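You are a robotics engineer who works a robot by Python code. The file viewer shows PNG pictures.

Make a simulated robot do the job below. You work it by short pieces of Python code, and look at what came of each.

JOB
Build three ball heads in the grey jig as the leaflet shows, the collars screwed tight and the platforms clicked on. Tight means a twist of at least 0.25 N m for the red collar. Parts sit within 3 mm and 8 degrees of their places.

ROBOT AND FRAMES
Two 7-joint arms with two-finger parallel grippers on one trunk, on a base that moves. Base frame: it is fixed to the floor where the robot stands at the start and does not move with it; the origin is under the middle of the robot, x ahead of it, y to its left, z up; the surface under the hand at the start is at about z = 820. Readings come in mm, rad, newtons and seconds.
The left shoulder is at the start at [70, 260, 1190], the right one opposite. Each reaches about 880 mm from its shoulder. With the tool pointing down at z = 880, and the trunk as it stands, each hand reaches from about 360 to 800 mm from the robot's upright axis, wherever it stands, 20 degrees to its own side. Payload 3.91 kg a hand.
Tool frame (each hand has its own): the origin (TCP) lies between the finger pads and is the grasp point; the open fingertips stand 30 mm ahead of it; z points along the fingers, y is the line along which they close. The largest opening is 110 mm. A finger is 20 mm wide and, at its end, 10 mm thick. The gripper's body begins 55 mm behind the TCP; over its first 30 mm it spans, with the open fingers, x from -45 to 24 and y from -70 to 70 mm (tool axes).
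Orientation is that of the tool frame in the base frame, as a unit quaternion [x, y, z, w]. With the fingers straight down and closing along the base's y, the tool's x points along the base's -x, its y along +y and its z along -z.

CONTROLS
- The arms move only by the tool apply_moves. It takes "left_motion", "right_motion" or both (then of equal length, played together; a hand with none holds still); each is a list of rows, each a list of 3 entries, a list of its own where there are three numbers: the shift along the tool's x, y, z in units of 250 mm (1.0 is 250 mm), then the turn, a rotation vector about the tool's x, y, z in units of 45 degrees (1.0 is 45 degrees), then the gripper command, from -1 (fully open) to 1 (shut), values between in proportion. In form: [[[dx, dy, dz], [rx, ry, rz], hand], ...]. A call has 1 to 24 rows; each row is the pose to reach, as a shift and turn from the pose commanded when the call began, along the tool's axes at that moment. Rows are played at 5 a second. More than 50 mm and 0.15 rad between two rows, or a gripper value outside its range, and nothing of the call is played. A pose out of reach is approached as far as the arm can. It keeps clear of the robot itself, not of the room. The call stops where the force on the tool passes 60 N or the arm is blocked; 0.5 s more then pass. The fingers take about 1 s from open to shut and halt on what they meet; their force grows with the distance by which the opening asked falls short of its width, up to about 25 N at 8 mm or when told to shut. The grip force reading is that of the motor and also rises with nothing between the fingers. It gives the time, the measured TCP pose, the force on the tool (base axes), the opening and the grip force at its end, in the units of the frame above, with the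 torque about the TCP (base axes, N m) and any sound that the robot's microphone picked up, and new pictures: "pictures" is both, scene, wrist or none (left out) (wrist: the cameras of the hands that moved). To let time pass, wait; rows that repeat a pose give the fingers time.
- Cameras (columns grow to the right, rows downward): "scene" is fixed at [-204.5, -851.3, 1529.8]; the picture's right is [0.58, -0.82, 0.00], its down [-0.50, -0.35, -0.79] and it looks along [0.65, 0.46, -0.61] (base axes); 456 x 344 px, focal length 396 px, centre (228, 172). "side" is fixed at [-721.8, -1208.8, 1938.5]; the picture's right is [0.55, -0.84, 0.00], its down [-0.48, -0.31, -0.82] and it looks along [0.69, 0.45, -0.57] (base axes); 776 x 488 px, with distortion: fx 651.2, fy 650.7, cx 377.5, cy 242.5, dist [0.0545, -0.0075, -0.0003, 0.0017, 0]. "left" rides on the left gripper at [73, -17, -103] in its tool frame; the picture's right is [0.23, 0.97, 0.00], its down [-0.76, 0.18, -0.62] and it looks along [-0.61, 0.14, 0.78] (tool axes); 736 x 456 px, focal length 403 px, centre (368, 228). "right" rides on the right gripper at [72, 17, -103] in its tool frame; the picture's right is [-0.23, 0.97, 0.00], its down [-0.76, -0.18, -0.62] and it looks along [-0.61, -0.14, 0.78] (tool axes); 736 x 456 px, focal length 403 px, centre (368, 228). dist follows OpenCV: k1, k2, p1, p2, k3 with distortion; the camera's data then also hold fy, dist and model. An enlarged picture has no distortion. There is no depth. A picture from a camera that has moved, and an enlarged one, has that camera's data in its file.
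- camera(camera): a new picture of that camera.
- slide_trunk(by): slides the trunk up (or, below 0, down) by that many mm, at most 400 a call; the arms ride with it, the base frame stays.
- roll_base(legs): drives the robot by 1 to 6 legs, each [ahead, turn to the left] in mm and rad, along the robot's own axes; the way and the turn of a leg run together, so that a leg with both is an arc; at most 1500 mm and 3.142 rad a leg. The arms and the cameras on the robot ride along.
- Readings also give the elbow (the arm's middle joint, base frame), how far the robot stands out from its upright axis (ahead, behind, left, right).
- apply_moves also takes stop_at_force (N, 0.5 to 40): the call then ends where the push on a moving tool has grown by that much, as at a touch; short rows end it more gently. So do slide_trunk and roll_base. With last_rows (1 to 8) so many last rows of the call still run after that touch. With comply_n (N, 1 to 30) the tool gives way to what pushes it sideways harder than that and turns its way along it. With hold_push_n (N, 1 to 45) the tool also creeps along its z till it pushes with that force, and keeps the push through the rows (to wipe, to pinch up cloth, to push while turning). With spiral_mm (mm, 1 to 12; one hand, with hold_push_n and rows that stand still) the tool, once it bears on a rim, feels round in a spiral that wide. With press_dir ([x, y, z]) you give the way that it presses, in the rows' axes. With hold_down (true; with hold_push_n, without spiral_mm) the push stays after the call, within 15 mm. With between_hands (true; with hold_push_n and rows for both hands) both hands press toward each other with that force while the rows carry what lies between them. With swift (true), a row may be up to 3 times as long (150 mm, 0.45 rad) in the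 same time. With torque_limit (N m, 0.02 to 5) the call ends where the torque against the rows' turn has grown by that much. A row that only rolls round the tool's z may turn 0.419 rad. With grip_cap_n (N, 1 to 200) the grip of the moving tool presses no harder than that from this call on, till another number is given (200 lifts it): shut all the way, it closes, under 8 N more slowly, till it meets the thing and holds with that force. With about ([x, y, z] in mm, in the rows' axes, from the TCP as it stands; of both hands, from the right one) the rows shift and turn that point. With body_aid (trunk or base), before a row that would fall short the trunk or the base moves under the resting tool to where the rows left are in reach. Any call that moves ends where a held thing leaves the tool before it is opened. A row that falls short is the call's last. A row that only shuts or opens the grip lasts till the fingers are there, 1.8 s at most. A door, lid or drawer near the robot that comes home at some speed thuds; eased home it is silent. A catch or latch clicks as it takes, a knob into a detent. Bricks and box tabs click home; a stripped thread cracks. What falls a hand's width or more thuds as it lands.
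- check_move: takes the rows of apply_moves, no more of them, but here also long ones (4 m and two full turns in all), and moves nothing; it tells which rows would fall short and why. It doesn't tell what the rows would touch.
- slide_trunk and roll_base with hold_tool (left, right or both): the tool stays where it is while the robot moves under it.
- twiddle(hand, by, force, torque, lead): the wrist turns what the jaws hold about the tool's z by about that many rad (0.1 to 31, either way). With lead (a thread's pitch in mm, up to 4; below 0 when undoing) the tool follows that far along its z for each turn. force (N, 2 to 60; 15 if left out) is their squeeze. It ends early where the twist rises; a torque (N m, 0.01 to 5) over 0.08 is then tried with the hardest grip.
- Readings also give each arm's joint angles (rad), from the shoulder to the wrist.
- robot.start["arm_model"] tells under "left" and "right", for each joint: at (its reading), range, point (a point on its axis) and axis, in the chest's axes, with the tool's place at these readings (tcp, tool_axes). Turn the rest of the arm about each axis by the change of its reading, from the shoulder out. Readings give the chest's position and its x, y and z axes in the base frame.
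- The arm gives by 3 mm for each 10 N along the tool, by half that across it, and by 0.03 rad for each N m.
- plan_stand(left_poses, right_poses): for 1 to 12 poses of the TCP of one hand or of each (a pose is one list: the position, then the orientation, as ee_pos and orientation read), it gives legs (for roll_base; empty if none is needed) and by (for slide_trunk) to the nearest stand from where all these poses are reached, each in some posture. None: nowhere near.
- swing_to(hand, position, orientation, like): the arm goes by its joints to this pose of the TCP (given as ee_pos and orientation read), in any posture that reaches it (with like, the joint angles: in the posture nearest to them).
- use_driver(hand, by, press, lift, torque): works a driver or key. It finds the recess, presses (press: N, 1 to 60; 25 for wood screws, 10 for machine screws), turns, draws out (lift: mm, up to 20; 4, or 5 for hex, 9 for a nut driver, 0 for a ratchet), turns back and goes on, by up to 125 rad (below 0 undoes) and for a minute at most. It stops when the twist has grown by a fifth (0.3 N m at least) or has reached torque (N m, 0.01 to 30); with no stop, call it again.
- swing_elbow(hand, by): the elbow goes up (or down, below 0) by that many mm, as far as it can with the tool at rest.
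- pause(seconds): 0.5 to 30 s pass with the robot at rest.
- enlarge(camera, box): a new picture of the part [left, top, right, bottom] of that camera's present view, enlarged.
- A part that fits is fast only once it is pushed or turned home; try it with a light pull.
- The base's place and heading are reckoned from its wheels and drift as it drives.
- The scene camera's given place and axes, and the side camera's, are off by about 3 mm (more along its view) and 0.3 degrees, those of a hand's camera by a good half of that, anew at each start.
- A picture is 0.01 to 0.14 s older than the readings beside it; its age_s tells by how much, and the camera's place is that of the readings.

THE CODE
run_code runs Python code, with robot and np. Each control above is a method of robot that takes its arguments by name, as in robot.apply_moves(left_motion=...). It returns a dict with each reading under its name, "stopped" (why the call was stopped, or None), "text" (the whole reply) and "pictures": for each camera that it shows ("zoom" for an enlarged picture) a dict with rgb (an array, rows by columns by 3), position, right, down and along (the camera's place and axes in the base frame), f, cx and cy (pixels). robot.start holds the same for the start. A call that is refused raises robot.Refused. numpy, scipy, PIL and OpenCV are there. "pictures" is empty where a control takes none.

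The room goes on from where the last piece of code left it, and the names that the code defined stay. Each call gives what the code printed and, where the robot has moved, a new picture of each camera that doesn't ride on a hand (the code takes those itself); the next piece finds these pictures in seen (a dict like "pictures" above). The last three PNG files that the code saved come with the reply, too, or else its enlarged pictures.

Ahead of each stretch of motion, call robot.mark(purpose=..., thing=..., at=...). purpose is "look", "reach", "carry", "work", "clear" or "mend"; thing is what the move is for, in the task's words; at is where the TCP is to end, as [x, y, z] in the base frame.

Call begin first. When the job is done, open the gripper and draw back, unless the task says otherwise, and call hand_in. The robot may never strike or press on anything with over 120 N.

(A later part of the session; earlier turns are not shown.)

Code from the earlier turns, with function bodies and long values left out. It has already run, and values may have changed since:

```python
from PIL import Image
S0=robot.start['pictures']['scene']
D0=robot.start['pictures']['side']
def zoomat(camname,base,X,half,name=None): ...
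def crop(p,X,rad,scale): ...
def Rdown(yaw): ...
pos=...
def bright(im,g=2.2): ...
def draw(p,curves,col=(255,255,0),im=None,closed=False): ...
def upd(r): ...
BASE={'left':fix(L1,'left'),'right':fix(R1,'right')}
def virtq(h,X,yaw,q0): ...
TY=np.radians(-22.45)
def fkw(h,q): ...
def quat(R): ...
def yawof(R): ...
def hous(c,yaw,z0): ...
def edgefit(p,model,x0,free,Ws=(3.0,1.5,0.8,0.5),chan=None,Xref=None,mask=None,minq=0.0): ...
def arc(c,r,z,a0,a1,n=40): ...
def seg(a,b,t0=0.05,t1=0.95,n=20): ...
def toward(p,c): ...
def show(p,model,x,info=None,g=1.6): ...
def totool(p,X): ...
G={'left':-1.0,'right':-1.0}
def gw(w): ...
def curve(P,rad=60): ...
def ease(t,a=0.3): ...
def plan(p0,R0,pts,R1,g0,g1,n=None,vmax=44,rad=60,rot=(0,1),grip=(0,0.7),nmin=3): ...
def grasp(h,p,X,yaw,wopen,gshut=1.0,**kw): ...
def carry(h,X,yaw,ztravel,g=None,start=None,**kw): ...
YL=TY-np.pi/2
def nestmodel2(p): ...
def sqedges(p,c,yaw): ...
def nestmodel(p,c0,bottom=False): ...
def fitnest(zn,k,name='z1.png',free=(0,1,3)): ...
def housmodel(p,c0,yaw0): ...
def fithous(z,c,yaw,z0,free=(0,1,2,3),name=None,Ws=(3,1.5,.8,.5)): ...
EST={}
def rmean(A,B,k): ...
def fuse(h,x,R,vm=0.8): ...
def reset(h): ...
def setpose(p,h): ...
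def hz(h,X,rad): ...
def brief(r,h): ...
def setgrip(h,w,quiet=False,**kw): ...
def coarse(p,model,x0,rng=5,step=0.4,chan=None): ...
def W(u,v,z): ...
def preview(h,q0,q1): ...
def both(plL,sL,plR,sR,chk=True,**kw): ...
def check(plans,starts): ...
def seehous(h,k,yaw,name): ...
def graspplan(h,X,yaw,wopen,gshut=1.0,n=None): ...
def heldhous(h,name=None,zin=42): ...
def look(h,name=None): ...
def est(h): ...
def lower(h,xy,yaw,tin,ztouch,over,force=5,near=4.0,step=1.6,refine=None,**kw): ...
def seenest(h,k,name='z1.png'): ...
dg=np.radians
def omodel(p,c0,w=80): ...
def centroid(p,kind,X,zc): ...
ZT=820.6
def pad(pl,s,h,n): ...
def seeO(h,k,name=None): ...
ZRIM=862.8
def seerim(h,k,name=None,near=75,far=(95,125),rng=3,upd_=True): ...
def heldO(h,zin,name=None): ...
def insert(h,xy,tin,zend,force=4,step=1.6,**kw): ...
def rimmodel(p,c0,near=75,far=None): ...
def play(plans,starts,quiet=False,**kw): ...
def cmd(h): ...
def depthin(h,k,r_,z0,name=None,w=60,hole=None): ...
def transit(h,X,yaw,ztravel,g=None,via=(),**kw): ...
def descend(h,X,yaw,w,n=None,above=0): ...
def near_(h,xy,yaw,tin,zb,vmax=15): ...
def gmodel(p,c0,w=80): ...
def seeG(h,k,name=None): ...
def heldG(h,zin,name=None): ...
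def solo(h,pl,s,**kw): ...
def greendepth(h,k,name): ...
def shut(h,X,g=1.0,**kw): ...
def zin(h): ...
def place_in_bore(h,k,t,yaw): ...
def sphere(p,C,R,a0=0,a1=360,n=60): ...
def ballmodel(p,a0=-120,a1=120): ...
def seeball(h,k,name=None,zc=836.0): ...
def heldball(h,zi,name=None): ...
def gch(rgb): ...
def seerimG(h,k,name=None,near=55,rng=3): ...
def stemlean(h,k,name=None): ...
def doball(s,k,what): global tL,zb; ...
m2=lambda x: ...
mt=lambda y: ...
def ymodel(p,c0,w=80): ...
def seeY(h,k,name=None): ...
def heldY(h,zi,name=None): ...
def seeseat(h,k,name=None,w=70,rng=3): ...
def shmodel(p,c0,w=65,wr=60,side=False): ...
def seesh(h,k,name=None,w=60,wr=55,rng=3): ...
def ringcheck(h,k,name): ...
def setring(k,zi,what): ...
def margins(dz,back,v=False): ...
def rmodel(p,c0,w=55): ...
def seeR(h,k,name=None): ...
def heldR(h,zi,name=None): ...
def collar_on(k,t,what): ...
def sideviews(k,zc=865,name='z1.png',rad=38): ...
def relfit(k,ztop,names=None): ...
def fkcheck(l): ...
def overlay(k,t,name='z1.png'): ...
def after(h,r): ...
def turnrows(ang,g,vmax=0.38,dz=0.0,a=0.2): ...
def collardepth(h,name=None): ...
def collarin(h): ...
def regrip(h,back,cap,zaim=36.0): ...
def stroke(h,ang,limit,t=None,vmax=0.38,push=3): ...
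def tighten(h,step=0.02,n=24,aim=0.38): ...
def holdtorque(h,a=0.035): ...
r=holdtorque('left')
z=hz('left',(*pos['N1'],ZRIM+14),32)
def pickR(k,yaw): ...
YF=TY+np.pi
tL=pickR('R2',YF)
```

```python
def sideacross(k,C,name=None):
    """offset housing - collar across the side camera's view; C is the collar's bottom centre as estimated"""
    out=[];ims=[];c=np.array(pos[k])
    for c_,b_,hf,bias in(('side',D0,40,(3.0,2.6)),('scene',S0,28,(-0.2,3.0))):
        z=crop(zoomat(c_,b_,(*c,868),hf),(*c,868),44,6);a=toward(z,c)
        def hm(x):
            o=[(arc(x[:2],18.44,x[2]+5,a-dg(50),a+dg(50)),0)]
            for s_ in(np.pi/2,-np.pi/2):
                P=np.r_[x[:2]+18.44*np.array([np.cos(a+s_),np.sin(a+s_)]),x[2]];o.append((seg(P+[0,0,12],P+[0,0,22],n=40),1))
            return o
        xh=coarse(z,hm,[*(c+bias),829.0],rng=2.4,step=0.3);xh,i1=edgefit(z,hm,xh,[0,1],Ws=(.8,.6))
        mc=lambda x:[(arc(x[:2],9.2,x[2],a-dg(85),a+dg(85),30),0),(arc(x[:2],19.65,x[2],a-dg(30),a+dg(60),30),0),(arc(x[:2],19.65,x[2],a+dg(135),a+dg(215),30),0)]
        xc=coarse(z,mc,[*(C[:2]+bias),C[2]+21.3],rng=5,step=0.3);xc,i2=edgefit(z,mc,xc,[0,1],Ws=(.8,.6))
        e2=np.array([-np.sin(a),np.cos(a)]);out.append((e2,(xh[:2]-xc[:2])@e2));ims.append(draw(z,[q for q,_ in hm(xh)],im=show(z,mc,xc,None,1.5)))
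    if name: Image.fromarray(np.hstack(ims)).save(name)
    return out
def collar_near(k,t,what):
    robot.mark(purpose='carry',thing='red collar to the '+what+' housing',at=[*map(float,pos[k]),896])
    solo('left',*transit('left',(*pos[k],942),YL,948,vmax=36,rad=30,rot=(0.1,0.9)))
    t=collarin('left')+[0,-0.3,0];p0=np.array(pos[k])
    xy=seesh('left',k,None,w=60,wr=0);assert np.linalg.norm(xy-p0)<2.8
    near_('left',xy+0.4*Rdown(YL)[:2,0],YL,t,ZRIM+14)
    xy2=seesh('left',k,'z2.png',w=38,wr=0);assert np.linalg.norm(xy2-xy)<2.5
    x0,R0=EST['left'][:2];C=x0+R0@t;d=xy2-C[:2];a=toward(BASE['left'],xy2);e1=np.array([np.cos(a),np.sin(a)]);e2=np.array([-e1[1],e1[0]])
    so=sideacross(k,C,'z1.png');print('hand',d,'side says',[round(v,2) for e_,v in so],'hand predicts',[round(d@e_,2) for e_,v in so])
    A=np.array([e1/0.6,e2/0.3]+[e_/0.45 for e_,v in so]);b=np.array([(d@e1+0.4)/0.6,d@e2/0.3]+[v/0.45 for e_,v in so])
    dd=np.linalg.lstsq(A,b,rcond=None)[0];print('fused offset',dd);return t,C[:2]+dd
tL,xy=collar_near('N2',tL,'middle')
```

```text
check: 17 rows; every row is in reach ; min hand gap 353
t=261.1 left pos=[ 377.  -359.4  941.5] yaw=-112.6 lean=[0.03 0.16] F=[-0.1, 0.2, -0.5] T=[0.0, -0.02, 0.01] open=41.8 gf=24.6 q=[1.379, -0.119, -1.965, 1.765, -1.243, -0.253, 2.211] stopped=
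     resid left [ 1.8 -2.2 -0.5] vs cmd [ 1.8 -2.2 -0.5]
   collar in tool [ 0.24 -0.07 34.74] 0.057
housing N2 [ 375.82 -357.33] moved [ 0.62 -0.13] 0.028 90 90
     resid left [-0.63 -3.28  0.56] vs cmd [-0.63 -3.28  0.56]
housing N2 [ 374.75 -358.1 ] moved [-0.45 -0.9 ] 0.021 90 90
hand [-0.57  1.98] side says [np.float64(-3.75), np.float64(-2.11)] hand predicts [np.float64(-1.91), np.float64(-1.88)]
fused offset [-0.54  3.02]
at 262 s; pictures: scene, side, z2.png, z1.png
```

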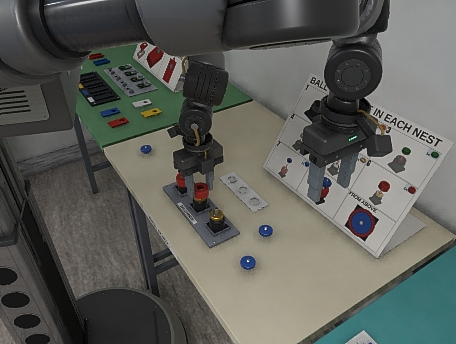

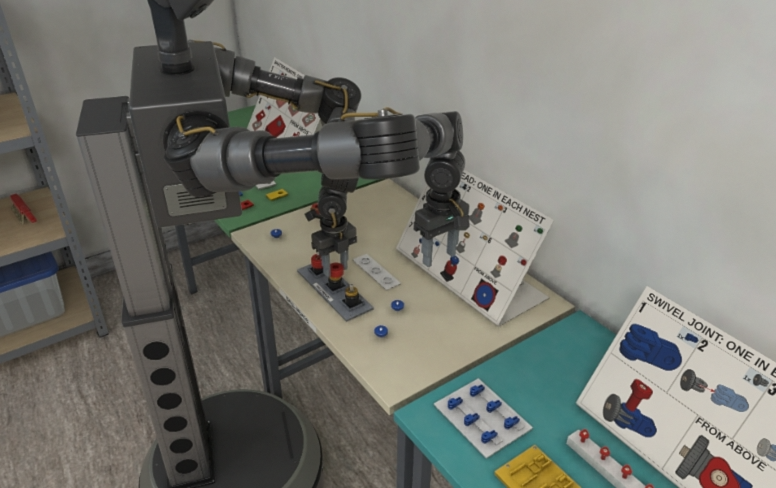

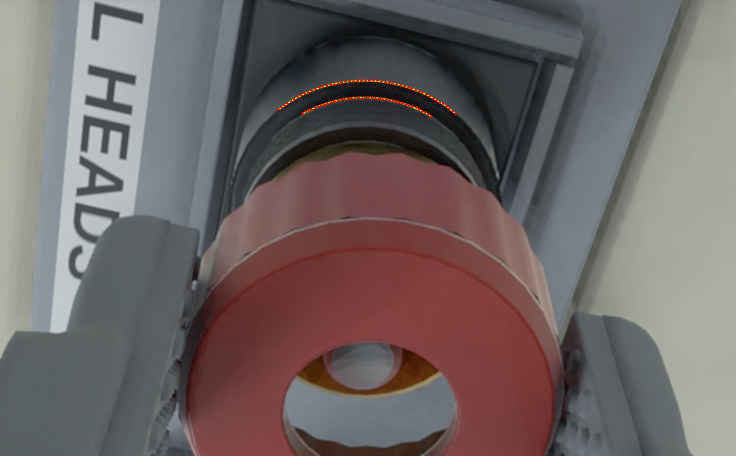

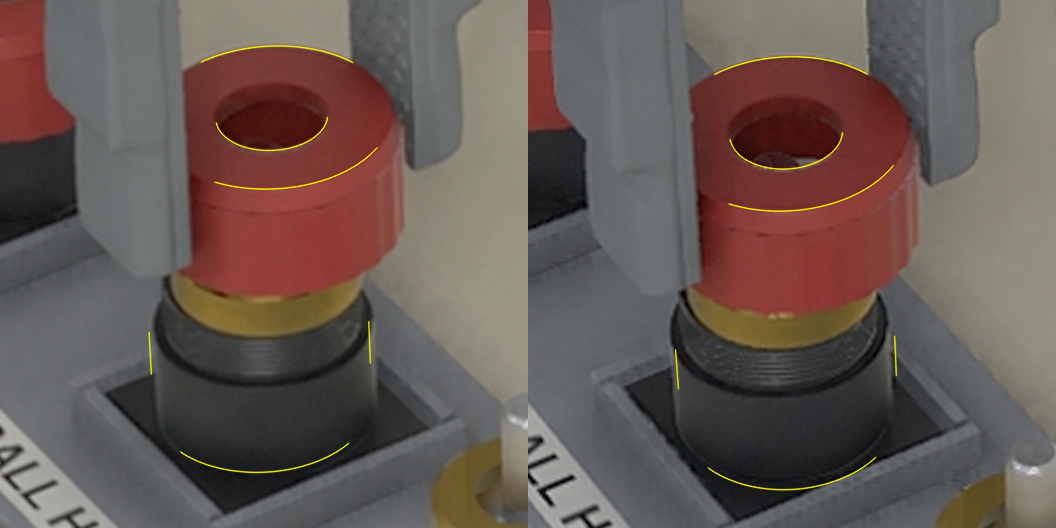

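```python
def sideacross(k,C,name=None):
    out=[];ims=[];c=np.array(pos[k])
    for c_,b_,hf,bias in(('side',D0,40,(3.0,2.6)),('scene',S0,28,(-0.2,3.0))):
        z=crop(zoomat(c_,b_,(*c,868),hf),(*c,868),44,6);a=toward(z,c)
        hm=lambda x:[(arc(x[:2],18.44,x[2],a-dg(95),a+dg(95),70),1),(arc(x[:2],16.6,x[2],a-dg(80),a+dg(80),50),-1)]
        xh=coarse(z,hm,[*(c+bias),853.0],rng=3,step=0.25);xh,i1=edgefit(z,hm,xh,[0,1],Ws=(.7,.6))
        mc=lambda x:[(arc(x[:2],9.2,x[2],a-dg(85),a+dg(85),30),0),(arc(x[:2],19.65,x[2],a-dg(30),a+dg(60),30),0),(arc(x[:2],19.65,x[2],a+dg(135),a+dg(215),30),0)]
        xc=coarse(z,mc,[*(C[:2]+bias),C[2]+21.3],rng=5,step=0.3);xc,i2=edgefit(z,mc,xc,[0,1],Ws=(.8,.6))
        e2=np.array([-np.sin(a),np.cos(a)]);out.append((e2,(xh[:2]-xc[:2])@e2));ims.append(draw(z,[q for q,_ in hm(xh)],im=show(z,mc,xc,None,1.5)))
    if name: Image.fromarray(np.hstack(ims)).save(name)
    return out
C=EST['left'][0]+EST['left'][1]@tL
so=sideacross('N2',C,'z1.png');print(so)
xy=C[:2]+[-0.55,3.15]
assert abs(np.mean([v for e_,v in so])+2.85)<0.5
r=insert('left',xy,tL,ZRIM-7,force=4,step=2)
sideviews('N2',name='z2.png')
```

```text
[(array([ 0.61, -0.79]), np.float64(-3.034175912198237)), (array([ 0.65, -0.76]), np.float64(-2.9890477082862765))]
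   last correction [ -0.55   3.15 -21.57]
t=265.1 left pos=[ 375.7 -356.2  894.7] yaw=-112.0 lean=[-0.03  0.25] F=[-1.0, 1.2, -0.7] T=[0.02, 0.0, 0.02] open=41.8 gf=25.0 q=[1.286, -0.124, -2.039, 1.655, -1.166, -0.312, 2.122] stopped=stopped in row 12 (left hand): the force on the tool changed by as much as was asked; the 
     resid left [0.65 1.25 4.17] vs cmd [ 0.21 -1.04  4.56]
   held point [ 375.42 -355.68  859.97] aim 855.8 tips z 864.7
at 265 s; pictures: scene, side, z1.png, z2.png
```

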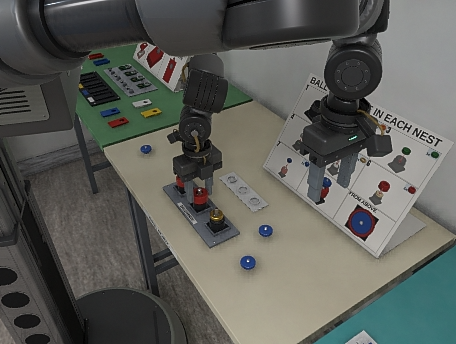

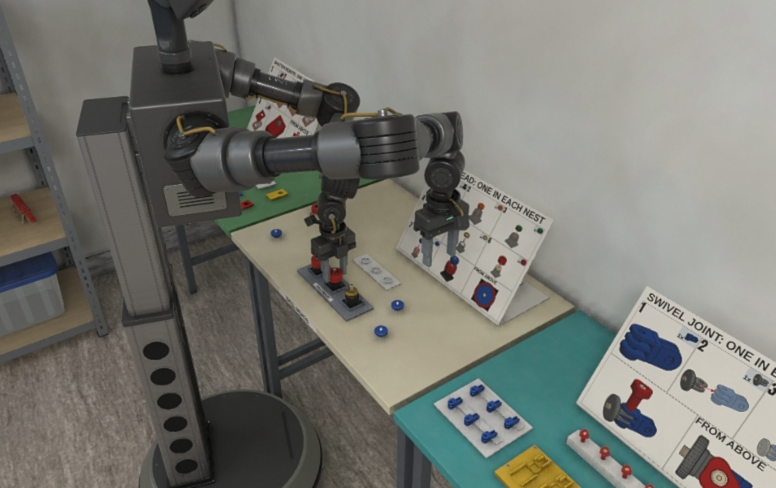

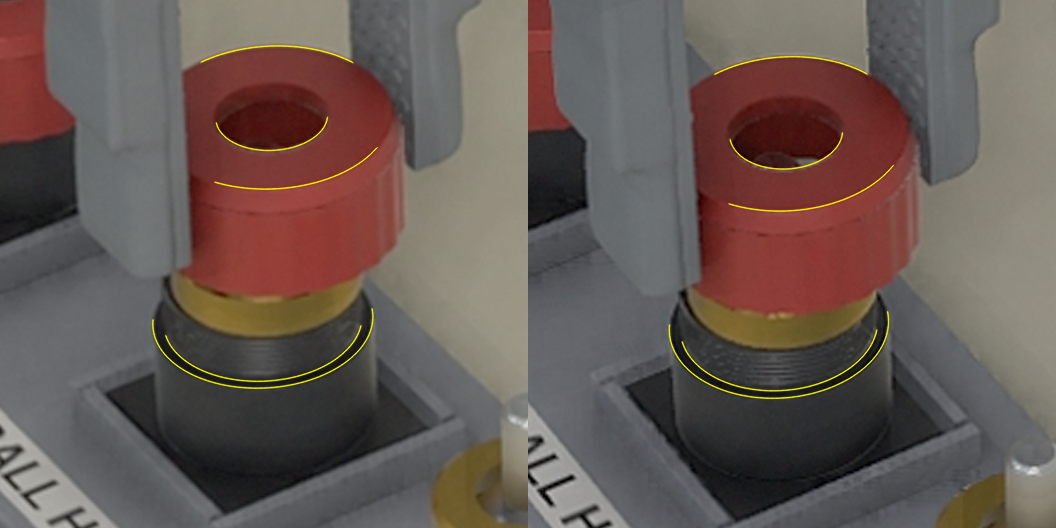

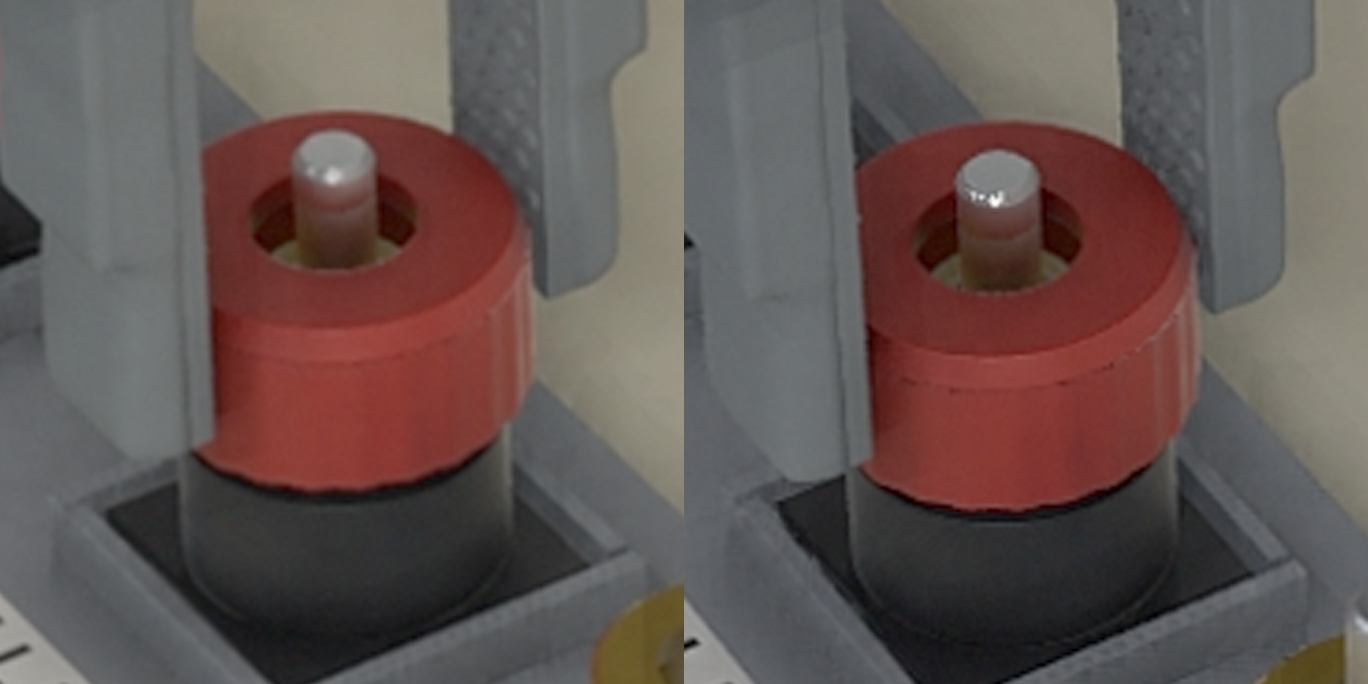

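```python
def screwdown(k,what,ang=4.9,maxstrokes=7):
    robot.mark(purpose='work',thing='screw the red collar onto the '+what+' housing',at=[float(v) for v in EST['left'][0]-[0,0,4.5]])
    t=collarin('left');tot=0
    for i in range(maxstrokes):
        rows_=turnrows(ang,1.0,0.38);c_=robot.check_move(left_motion=rows_)['text'];assert 'would fall short' not in c_,c_
        y0=yawof(EST['left'][1])
        r=stroke('left',ang,0.2 if i==0 else 0.15,t,vmax=0.38 if i<3 else 0.31,push=4 if i==0 else 3)
        tot+=(y0-yawof(EST['left'][1]))%(2*np.pi)
        if r['stopped']: break
        t=regrip('left',ang,11)
    print('total turn',round(tot,2),'collar bottom ~',round(EST['left'][0][2]-collarin('left')[2],1));return tot,r
tot,r=screwdown('N2','middle')
sideviews('N2')
```

```text
collar in tool [-0.43 -0.22 35.33] 0.052
t=268.9 left pos=[ 376.3 -355.3  893.6] yaw=-32.9 lean=[0.03 0.11] F=[0.8, 0.0, 3.6] T=[0.03, 0.0, 0.04] open=41.8 gf=24.8 q=[1.613, -0.422, -2.58, 1.73, -0.55, -0.098, -2.487] stopped=
   dz -1.1 turned 4.9 None
   collar in tool [-0.06  0.06 35.18] 0.036
   collar in tool [ 0.27  0.26 34.77] 0.074
   collar in tool [ 1.33 -0.2  35.84] 0.065
t=277.6 left pos=[ 376.7 -356.4  892.8] yaw=-33.0 lean=[-0.33  0.1 ] F=[-2.0, -1.1, 3.7] T=[-0.02, 0.0, 0.04] open=42.1 gf=10.0 q=[1.611, -0.41, -2.58, 1.728, -0.543, -0.093, -2.499] stopped=
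   dz -1.6 turned 4.9 None
   collar in tool [ 1.31  0.13 35.92] 0.049
   collar in tool [ 0.26 -0.9  35.26] 0.04
   collar in tool [-0.52 -0.22 35.24] 0.046
t=286.4 left pos=[ 376.5 -354.3  892.5] yaw=-33.0 lean=[-0.14 -0.08] F=[-1.9, -2.6, 3.0] T=[-0.04, 0.08, 0.02] open=42.4 gf=9.8 q=[1.607, -0.414, -2.578, 1.735, -0.546, -0.11, -2.492] stopped=
   dz -0.5 turned 4.91 None
   collar in tool [-0.76  0.11 35.75] 0.04
   collar in tool [-1.38  0.44 35.99] 0.075
   collar in tool [ 1.1  -0.1  35.74] 0.052
t=295.9 left pos=[ 376.1 -356.2  891.3] yaw=-32.9 lean=[-0.13 -0.44] F=[-1.8, -0.9, 3.1] T=[0.0, 0.0, 0.02] open=42.0 gf=9.7 q=[1.606, -0.41, -2.578, 1.73, -0.546, -0.105, -2.496] stopped=
   dz -0.9 turned 4.9 None
   collar in tool [ 0.95  0.24 36.1 ] 0.063
   collar in tool [ 0.29  0.68 36.13] 0.048
   collar in tool [-1.03 -0.08 34.76] 0.051
t=303.7 left pos=[ 378.2 -356.7  890.7] yaw=99.3 lean=[-0.31 -0.19] F=[-1.4, 0.3, -1.2] T=[0.03, 0.02, -0.16] open=42.1 gf=8.8 q=[1.447, -0.234, -2.302, 1.689, -0.876, -0.197, -0.354] stopped=stopped in row 12 (left hand): the torque grew by the amount asked; the commanded pose is 
   dz 0.0 turned 2.6 stopped in row 12 (left hand): the torque grew by the amount asked; the commanded pose is now the measured one
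   collar in tool [-0.09 -0.18 34.96] 0.027
total turn 22.21 collar bottom ~ 855.7
at 304 s; pictures: scene, side, z1.png
```

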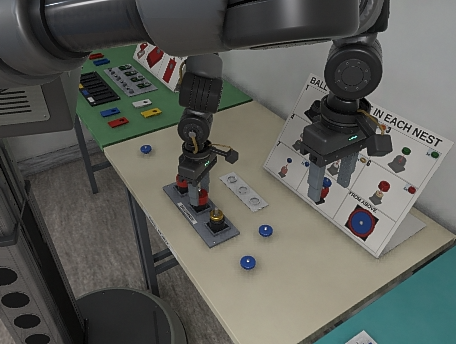

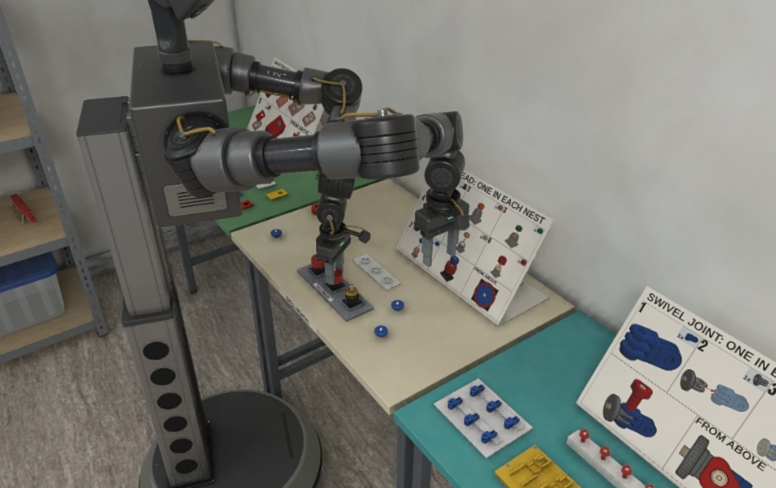

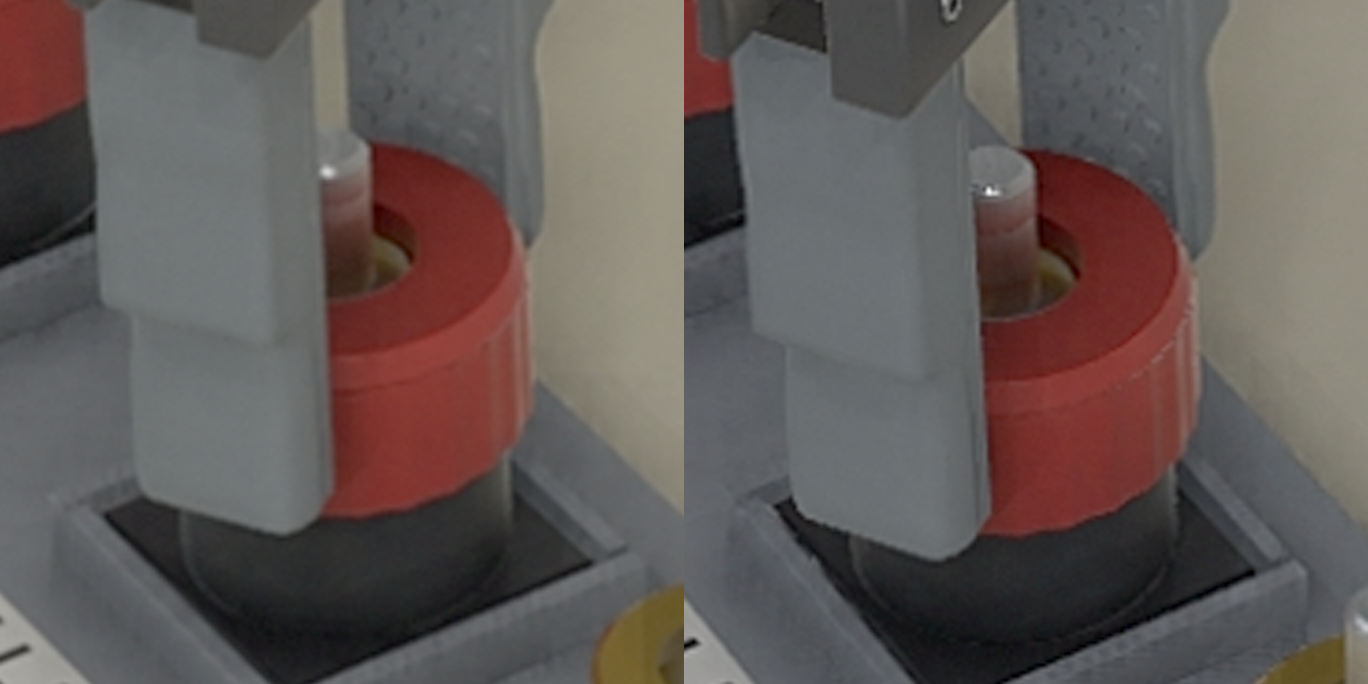

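```python
r=tighten('left');assert r['stopped']
r=holdtorque('left');assert r['left_torque'][2]>0.3
robot.mark(purpose='clear',thing='red collar on the middle housing',at=[float(v) for v in EST['left'][0]])
setgrip('left',60,quiet=True)
look('left');z=hz('left',(*pos['N2'],ZRIM+14),32);Image.fromarray(bright(z['rgb'],1.4)).save('z3.png')
tL=pickR('R1',YF)
```

```text
start torque -0.16 grip 24.2
t=312.6 left pos=[ 378.1 -357.1  890.9] yaw=72.9 lean=[-0.53 -0.25] F=[0.0, -2.7, 1.0] T=[-0.06, 0.01, 0.36] open=41.9 gf=24.6 q=[1.365, -0.168, -2.175, 1.674, -1.012, -0.258, -0.885] stopped=
   turned 0.464 None
Traceback (most recent call last):
  File "code103", line 2, in <module>
    r=tighten('left');assert r['stopped']
                             ~^^^^^^^^^^^
AssertionError
at 313 s; pictures: scene, side
```

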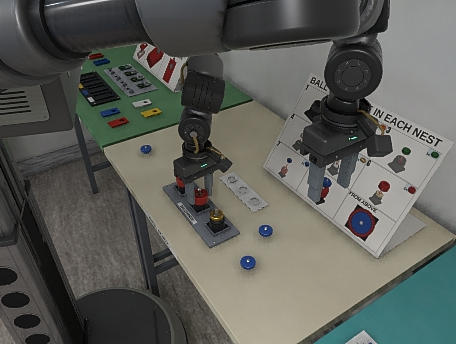

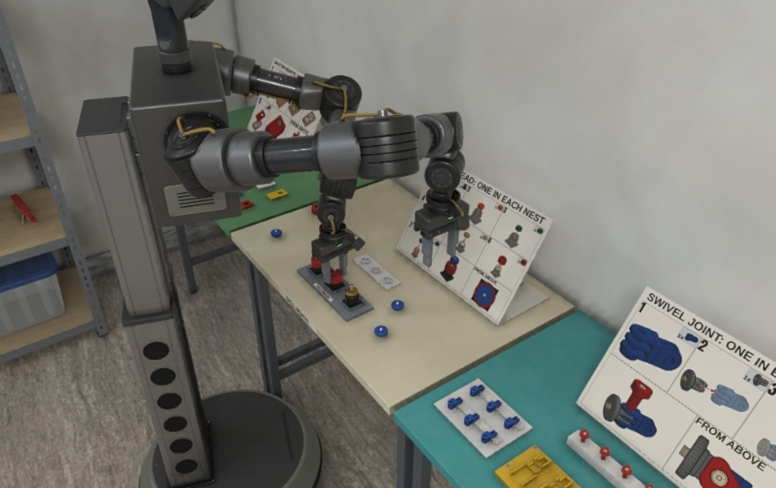

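```python
robot.mark(purpose='clear',thing='red collar on the middle housing',at=[float(v) for v in EST['left'][0]])
setgrip('left',60,quiet=True)
look('left');z=hz('left',(*pos['N2'],ZRIM+14),32);Image.fromarray(bright(z['rgb'],1.4)).save('z3.png')
tL=pickR('R1',YF)
```

```text
check: 19 rows; every row is in reach ; min hand gap 352
t=317.4 left pos=[664.  -78.4 911.4] yaw=157.3 lean=[ 0.11 -0.02] F=[0.0, 0.5, 0.6] T=[-0.02, -0.05, -0.01] open=63.9 gf=0.0 q=[1.415, 0.956, -2.145, 1.953, -0.934, -0.328, -0.328] stopped=
     resid left [ 0.5 -1.9 -0.6] vs cmd [ 0.5 -1.9 -0.6]
R1 [667.12 -76.52] free z [667.17 -76.52 820.71] 0.099 175
check: 6 rows; every row is in reach ; min hand gap 722
     resid left [-0.02 -0.88  0.2 ] vs cmd [-0.02 -0.88  0.2 ]
   collar in tool [-0.13 -0.94 36.24] 0.021
   centring [0.24 0.92 0.  ]
t=320.5 left pos=[666.5 -75.5 857.7] yaw=157.9 lean=[-0.2   0.16] F=[-0.3, -0.4, 0.1] T=[-0.02, 0.02, 0.04] open=42.0 gf=24.8 q=[1.292, 0.901, -2.166, 1.798, -0.798, -0.333, -0.415] stopped=
     resid left [-0.84  0.98  0.9 ] vs cmd [-0.85  0.36  1.04]
   collar in tool [ 0.47 -0.09 37.1 ] 0.019
   zin by reading 36.632751491581416
at 321 s; pictures: scene, side, z3.png, z1.png
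```

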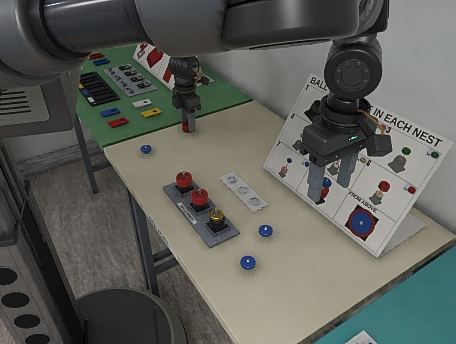

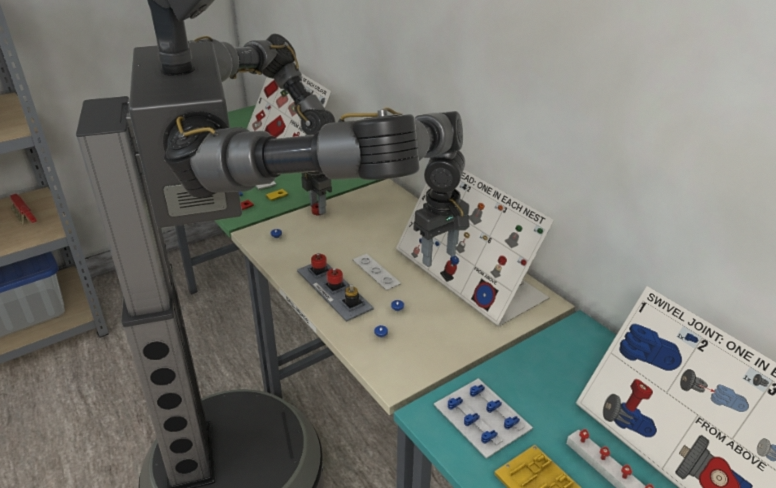

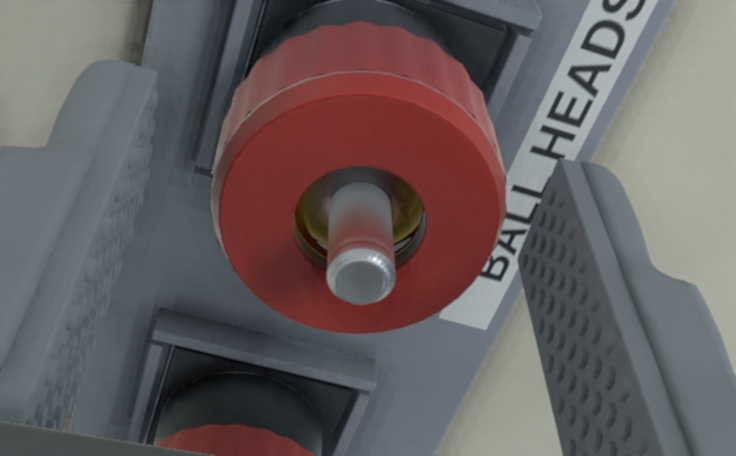

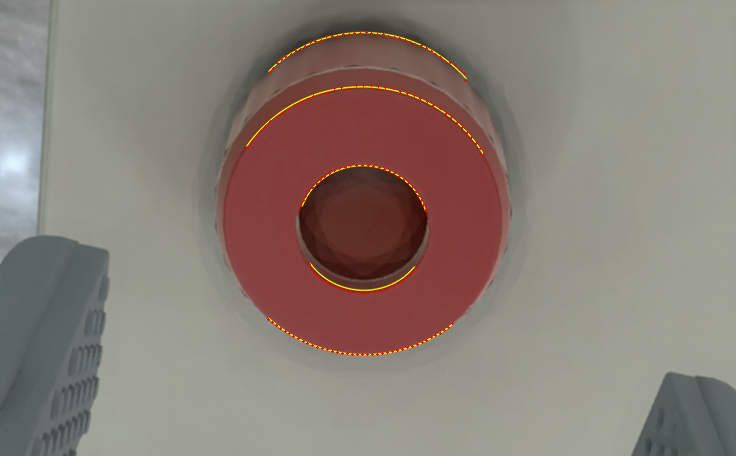

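```python
def collar_near(k,t,what):
    robot.mark(purpose='carry',thing='red collar to the '+what+' housing',at=[*map(float,pos[k]),897])
    solo('left',*transit('left',(*pos[k],944),YL,952,vmax=40,rad=30,rot=(0.1,0.9)))
    t=collarin('left')+[0,-0.3,0];p0=np.array(pos[k])
    xy=seesh('left',k,None,w=60,wr=0);assert np.linalg.norm(xy-p0)<2.8
    near_('left',xy+1.1*Rdown(YL)[:2,0],YL,t,ZRIM+15)
    xy2=seesh('left',k,'z2.png',w=38,wr=0);assert np.linalg.norm(xy2-xy)<2.5
    x0,R0=EST['left'][:2];C=x0+R0@t;d=xy2-C[:2];a=toward(BASE['left'],xy2);e1=np.array([np.cos(a),np.sin(a)]);e2=np.array([-e1[1],e1[0]])
    so=sideacross(k,C,'z1.png');print('hand',d,'side says',[round(v,2) for e_,v in so],'hand predicts',[round(d@e_,2) for e_,v in so])
    A=np.array([e1/0.7,e2/0.3]+[e_/0.4 for e_,v in so]);b=np.array([(d@e1+1.0)/0.7,d@e2/0.3]+[v/0.4 for e_,v in so])
    dd=np.linalg.lstsq(A,b,rcond=None)[0];print('fused offset',dd);return t,C[:2]+dd
tL,xy=collar_near('N3',tL,'right')
for a_ in(4.9,4.5,4.2,3.8): print(a_,robot.check_move(left_motion=turnrows(a_,1.0))['text'])
```

```text
check: 21 rows; every row is in reach ; min hand gap 270
t=325.2 left pos=[ 341.2 -432.5  942.8] yaw=-113.0 lean=[0.03 0.16] F=[0.1, -0.5, -0.9] T=[0.02, 0.01, 0.01] open=42.0 gf=25.3 q=[1.372, -0.307, -1.958, 1.443, -1.227, -0.147, 2.086] stopped=
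     resid left [-2.8  2.  -1.2] vs cmd [-2.8  2.  -1.2]
   collar in tool [ 0.08  0.01 37.6 ] 0.037
housing N3 [ 343.89 -436.23] moved [-0.11 -1.73] 0.027 90 90
     resid left [-1.74 -0.   -0.3 ] vs cmd [-1.74 -0.   -0.3 ]
housing N3 [ 343.51 -435.13] moved [-0.49 -0.63] 0.037 90 90
hand [0.65 0.25] side says [np.float64(-0.89), np.float64(-0.87)] hand predicts [np.float64(0.18), np.float64(0.2)]
fused offset [0.79 1.59]
4.9 every row is in reach
4.5 every row is in reach
4.2 every row is in reach
3.8 every row is in reach
at 326 s; pictures: scene, side, z2.png, z1.png
```

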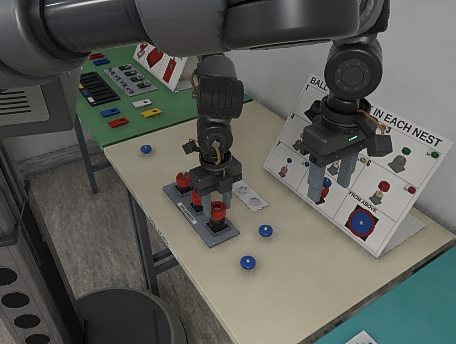

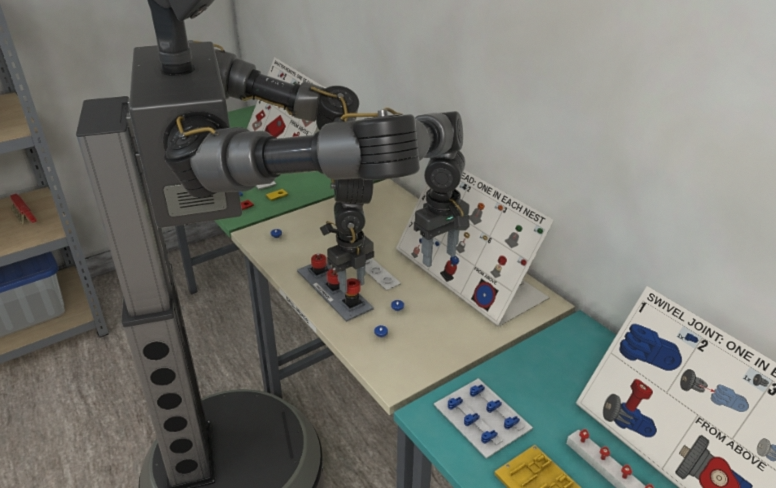

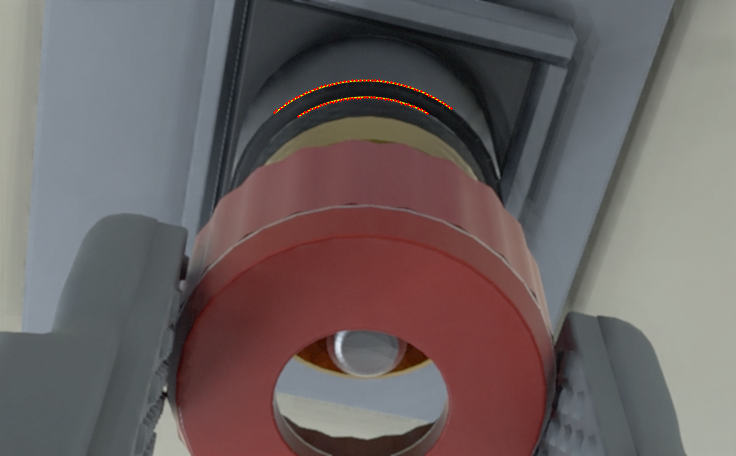

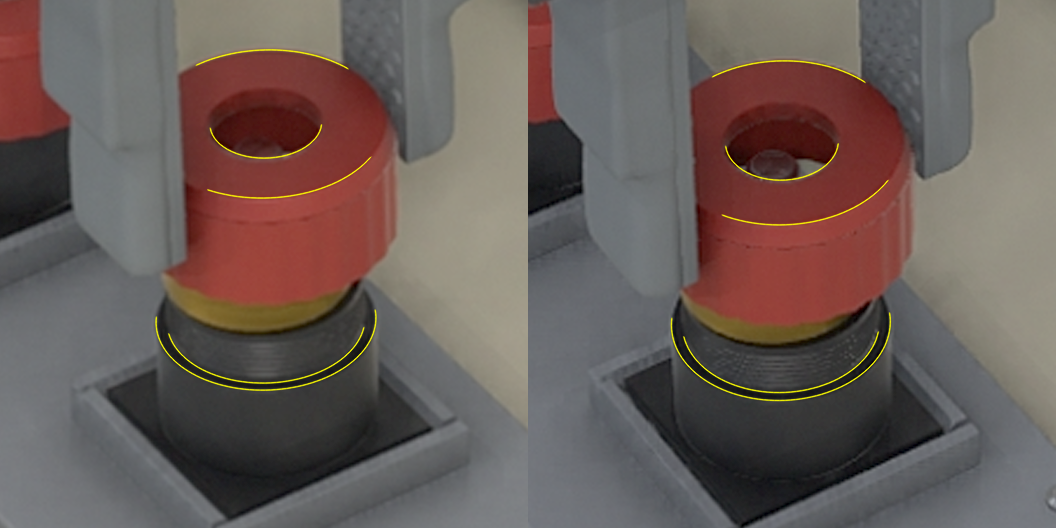

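```python
x1,Rm=est('left');C=x1+Rm@tL;d=xy-C[:2];ex=Rm[:2,0];pl=[]
zs_=[C[2]-0.3]+list(np.arange(C[2]-2,ZRIM-7.1,-2.0))
for zc in zs_:
    b=0.6*np.clip((zc-867)/4,0,1);pl.append((x1+np.r_[d+b*ex,zc-C[2]],Rm,1.0))
r=play({'left':pl},{'left':(x1,Rm)},stop_at_force=4)
print('collar bottom',EST['left'][0][2]-tL[2])
sideviews('N3');look('left');z=hz('left',(*pos['N3'],ZRIM+10),34);Image.fromarray(bright(z['rgb'],1.4)).save('z3.png')
```

```text
t=328.9 left pos=[ 345.2 -433.9  896.2] yaw=-112.3 lean=[ 0.1  -0.35] F=[-0.9, -1.2, 2.9] T=[0.03, 0.04, -0.05] open=42.0 gf=24.9 q=[1.276, -0.311, -2.009, 1.325, -1.168, -0.195, 1.995] stopped=
     resid left [ 1.61 -0.09  1.1 ] vs cmd [ 0.39 -0.09  0.89]
collar bottom 858.5962782195495
at 329 s; pictures: scene, side, z1.png, z3.png
```

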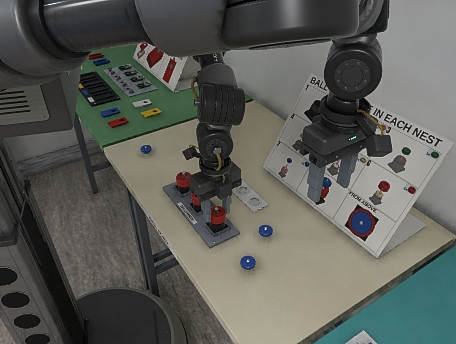

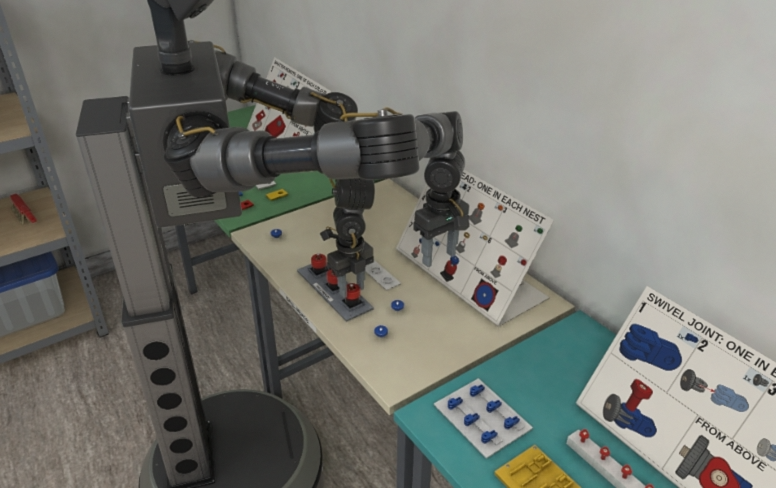

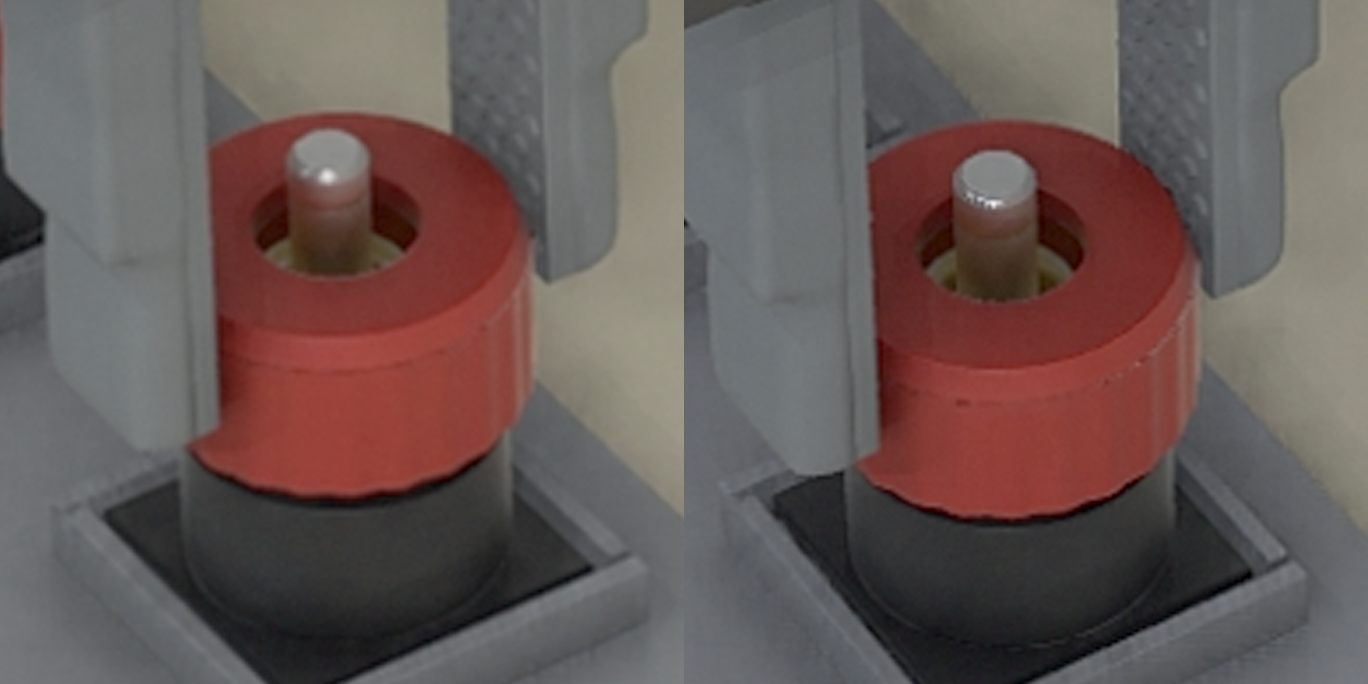

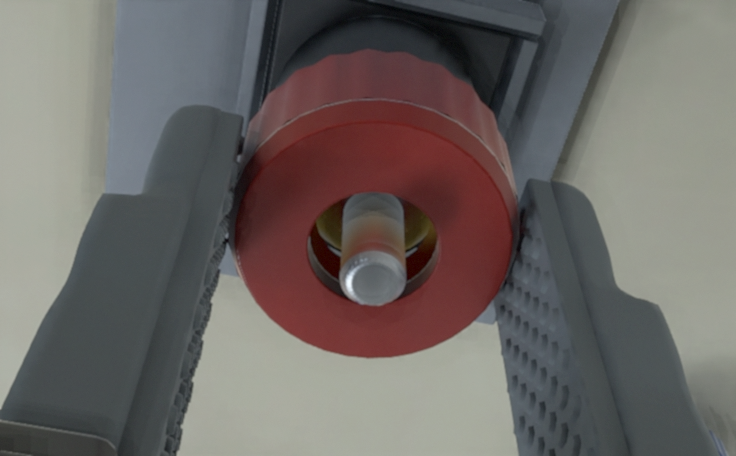

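```python
robot.mark(purpose='work',thing='screw the red collar onto the right housing',at=[float(v) for v in EST['left'][0]-[0,0,4.0]])
t=collarin('left');tot=0
for i,(ang,back) in enumerate([(4.4,4.85),(4.85,4.85),(4.85,4.85),(4.85,4.85),(4.85,4.85),(4.85,4.85)]):
    c_=robot.check_move(left_motion=turnrows(ang,1.0,0.38))['text'];assert 'would fall short' not in c_,c_
    y0=yawof(EST['left'][1])
    r=stroke('left',ang,0.2 if i==0 else 0.15,t,vmax=0.38 if i<4 else 0.31,push=4 if i==0 else 3)
    tot+=(y0-yawof(EST['left'][1]))%(2*np.pi)
    if r['stopped']: break
    t=regrip('left',back,11)
print('total turn',round(tot,2),'collar bottom ~',round(EST['left'][0][2]-collarin('left')[2],1))
sideviews('N3')
```

```text
collar in tool [ 0.41 -0.13 37.21] 0.035
t=332.7 left pos=[ 345.2 -433.3  896.5] yaw=-4.5 lean=[ 0.09 -0.58] F=[-1.6, -3.2, 4.0] T=[-0.15, 0.03, 0.06] open=42.0 gf=24.6 q=[1.461, -0.424, -2.321, 1.401, -0.855, 0.0, -2.194] stopped=
   dz 0.3 turned 4.4 None
   collar in tool [-0.27  0.24 38.17] 0.049
   collar in tool [-0.52 -1.44 37.7 ] 0.028
   collar in tool [-0.12 -0.06 36.01] 0.025
t=342.2 left pos=[ 343.4 -434.9  893.2] yaw=-4.4 lean=[-0.12 -0.22] F=[-1.3, -1.1, 0.6] T=[-0.07, 0.02, 0.08] open=42.4 gf=9.3 q=[1.454, -0.429, -2.328, 1.384, -0.852, 0.014, -2.201] stopped=
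   dz -1.5 turned 4.85 None
   collar in tool [-0.37  0.09 36.13] 0.046
   collar in tool [-0.03 -1.28 35.95] 0.031
   collar in tool [ 0.07 -0.03 36.81] 0.026
t=351.1 left pos=[ 343.4 -434.9  892. ] yaw=-4.5 lean=[-0.01 -0.23] F=[-0.8, -1.1, 4.0] T=[-0.03, 0.01, 0.06] open=41.8 gf=8.8 q=[1.454, -0.429, -2.327, 1.384, -0.855, 0.01, -2.201] stopped=
   dz -1.4 turned 4.85 None
   collar in tool [-0.01  0.09 36.61] 0.05
   collar in tool [-0.2  -0.37 35.65] 0.022
   collar in tool [ 0.2  -0.06 36.52] 0.025
t=360.3 left pos=[ 342.8 -435.8  890.6] yaw=-4.7 lean=[ 0.22 -0.12] F=[1.8, -0.5, 2.8] T=[0.04, 0.01, 0.01] open=41.7 gf=10.0 q=[1.447, -0.431, -2.325, 1.375, -0.862, 0.01, -2.211] stopped=
   dz -3.5 turned 4.86 None
   collar in tool [ 1.18 -0.01 35.09] 0.037
   collar in tool [ 0.06  0.51 36.04] 0.026
   collar in tool [ 1.56 -0.1  36.62] 0.023
t=368.4 left pos=[ 344.4 -431.6  891.2] yaw=73.8 lean=[ 0.18 -0.44] F=[-0.2, -1.5, 0.7] T=[-0.03, -0.03, -0.16] open=42.4 gf=10.7 q=[1.426, -0.41, -2.293, 1.384, -0.894, -0.023, -0.86] stopped=stopped in row 15 (left hand): the torque grew by the amount asked; the commanded pose is 
   dz -1.3 turned 3.49 stopped in row 15 (left hand): the torque grew by the amount asked; the commanded pose is now the measured one
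   collar in tool [ 3.53  0.07 35.59] 0.026
total turn 22.45 collar bottom ~ 855.6
at 368 s; pictures: scene, side, z1.png
```

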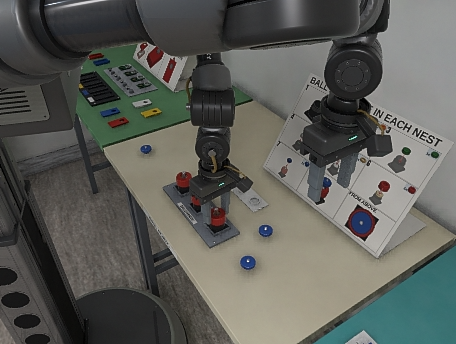

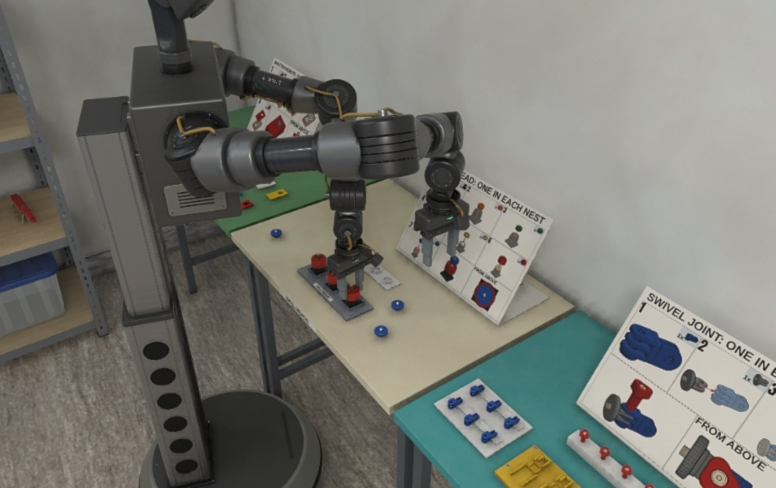

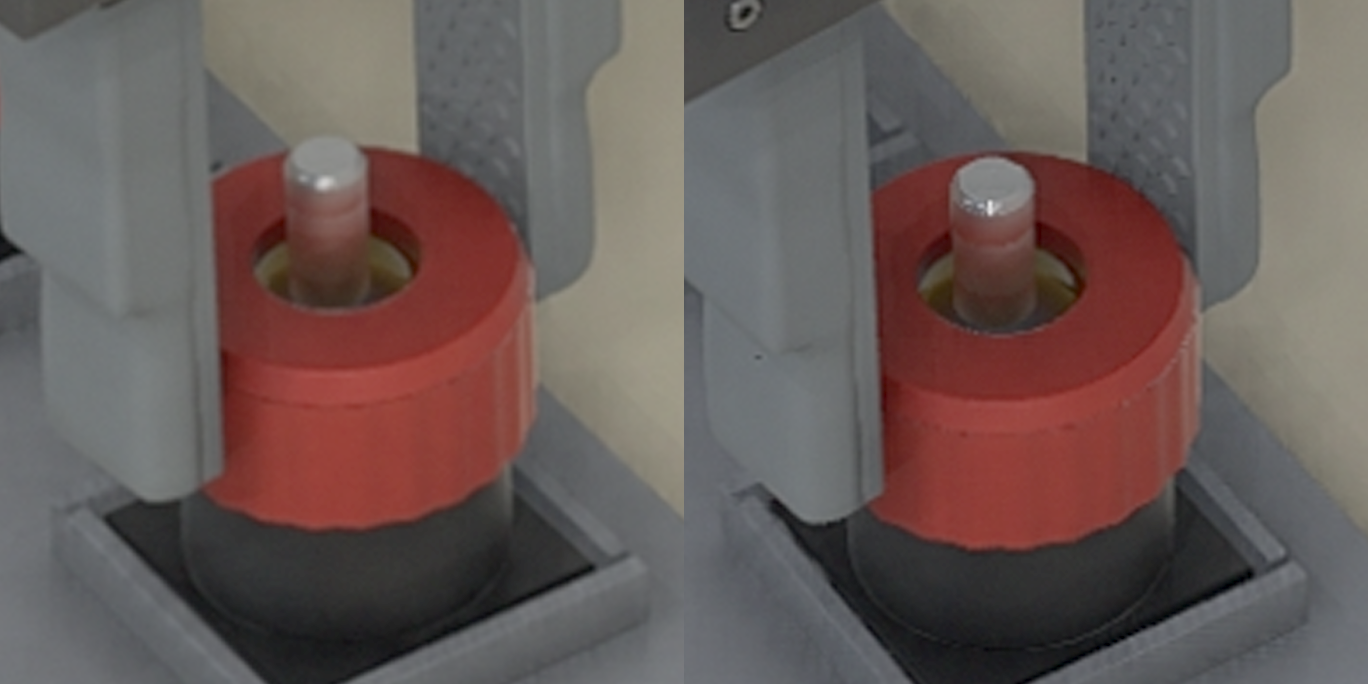

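```python
t=collarin('left');ab=[float(t[0]),float(t[1]),0.]
r=upd(robot.apply_moves(left_motion=[[[0.,0.,0.],[0.,0.,0.],1.0]],grip_cap_n=200));reset('left')
T0=r['left_torque'][2];y0=yawof(EST['left'][1]);print(T0,r['left_grasp_force'])
rows_=[[[0.,0.,0.],[0.,0.,float(0.02*(i+1)/(np.pi/4))],1.0] for i in range(24)]
r=after('left',robot.apply_moves(left_motion=rows_,torque_limit=float(0.38-T0),about=ab))
print('turned',round((y0-yawof(EST['left'][1])+1)%(2*np.pi)-1,3),r['stopped'])
if r['stopped']: r=holdtorque('left')
```

```text
collar in tool [ 3.53  0.07 35.59] 0.025
-0.02 24.1
t=376.9 left pos=[ 346.2 -432.3  889.9] yaw=50.7 lean=[-0.01 -0.26] F=[-0.3, 0.6, 0.3] T=[0.02, 0.01, 0.04] open=41.7 gf=23.6 q=[1.293, -0.319, -2.058, 1.328, -1.122, -0.164, -1.426] stopped=stopped in row 22 (left hand): the torque grew by the amount asked; the commanded pose is 
turned 0.404 stopped in row 22 (left hand): the torque grew by the amount asked; the commanded pose is now the measured one
t=378.2 left pos=[ 346.2 -432.3  890. ] yaw=49.3 lean=[-0.11 -0.3 ] F=[1.04, -1.02, 0.32] T=[-0.06, -0.04, 0.39] open=41.7 gf=23.4 q=[1.262, -0.305, -2.009, 1.316, -1.166, -0.204, -1.48] stopped=
   turned 0.024 twist 0.39 []
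at 378 s; pictures: scene, side, 818_zoom.png
```

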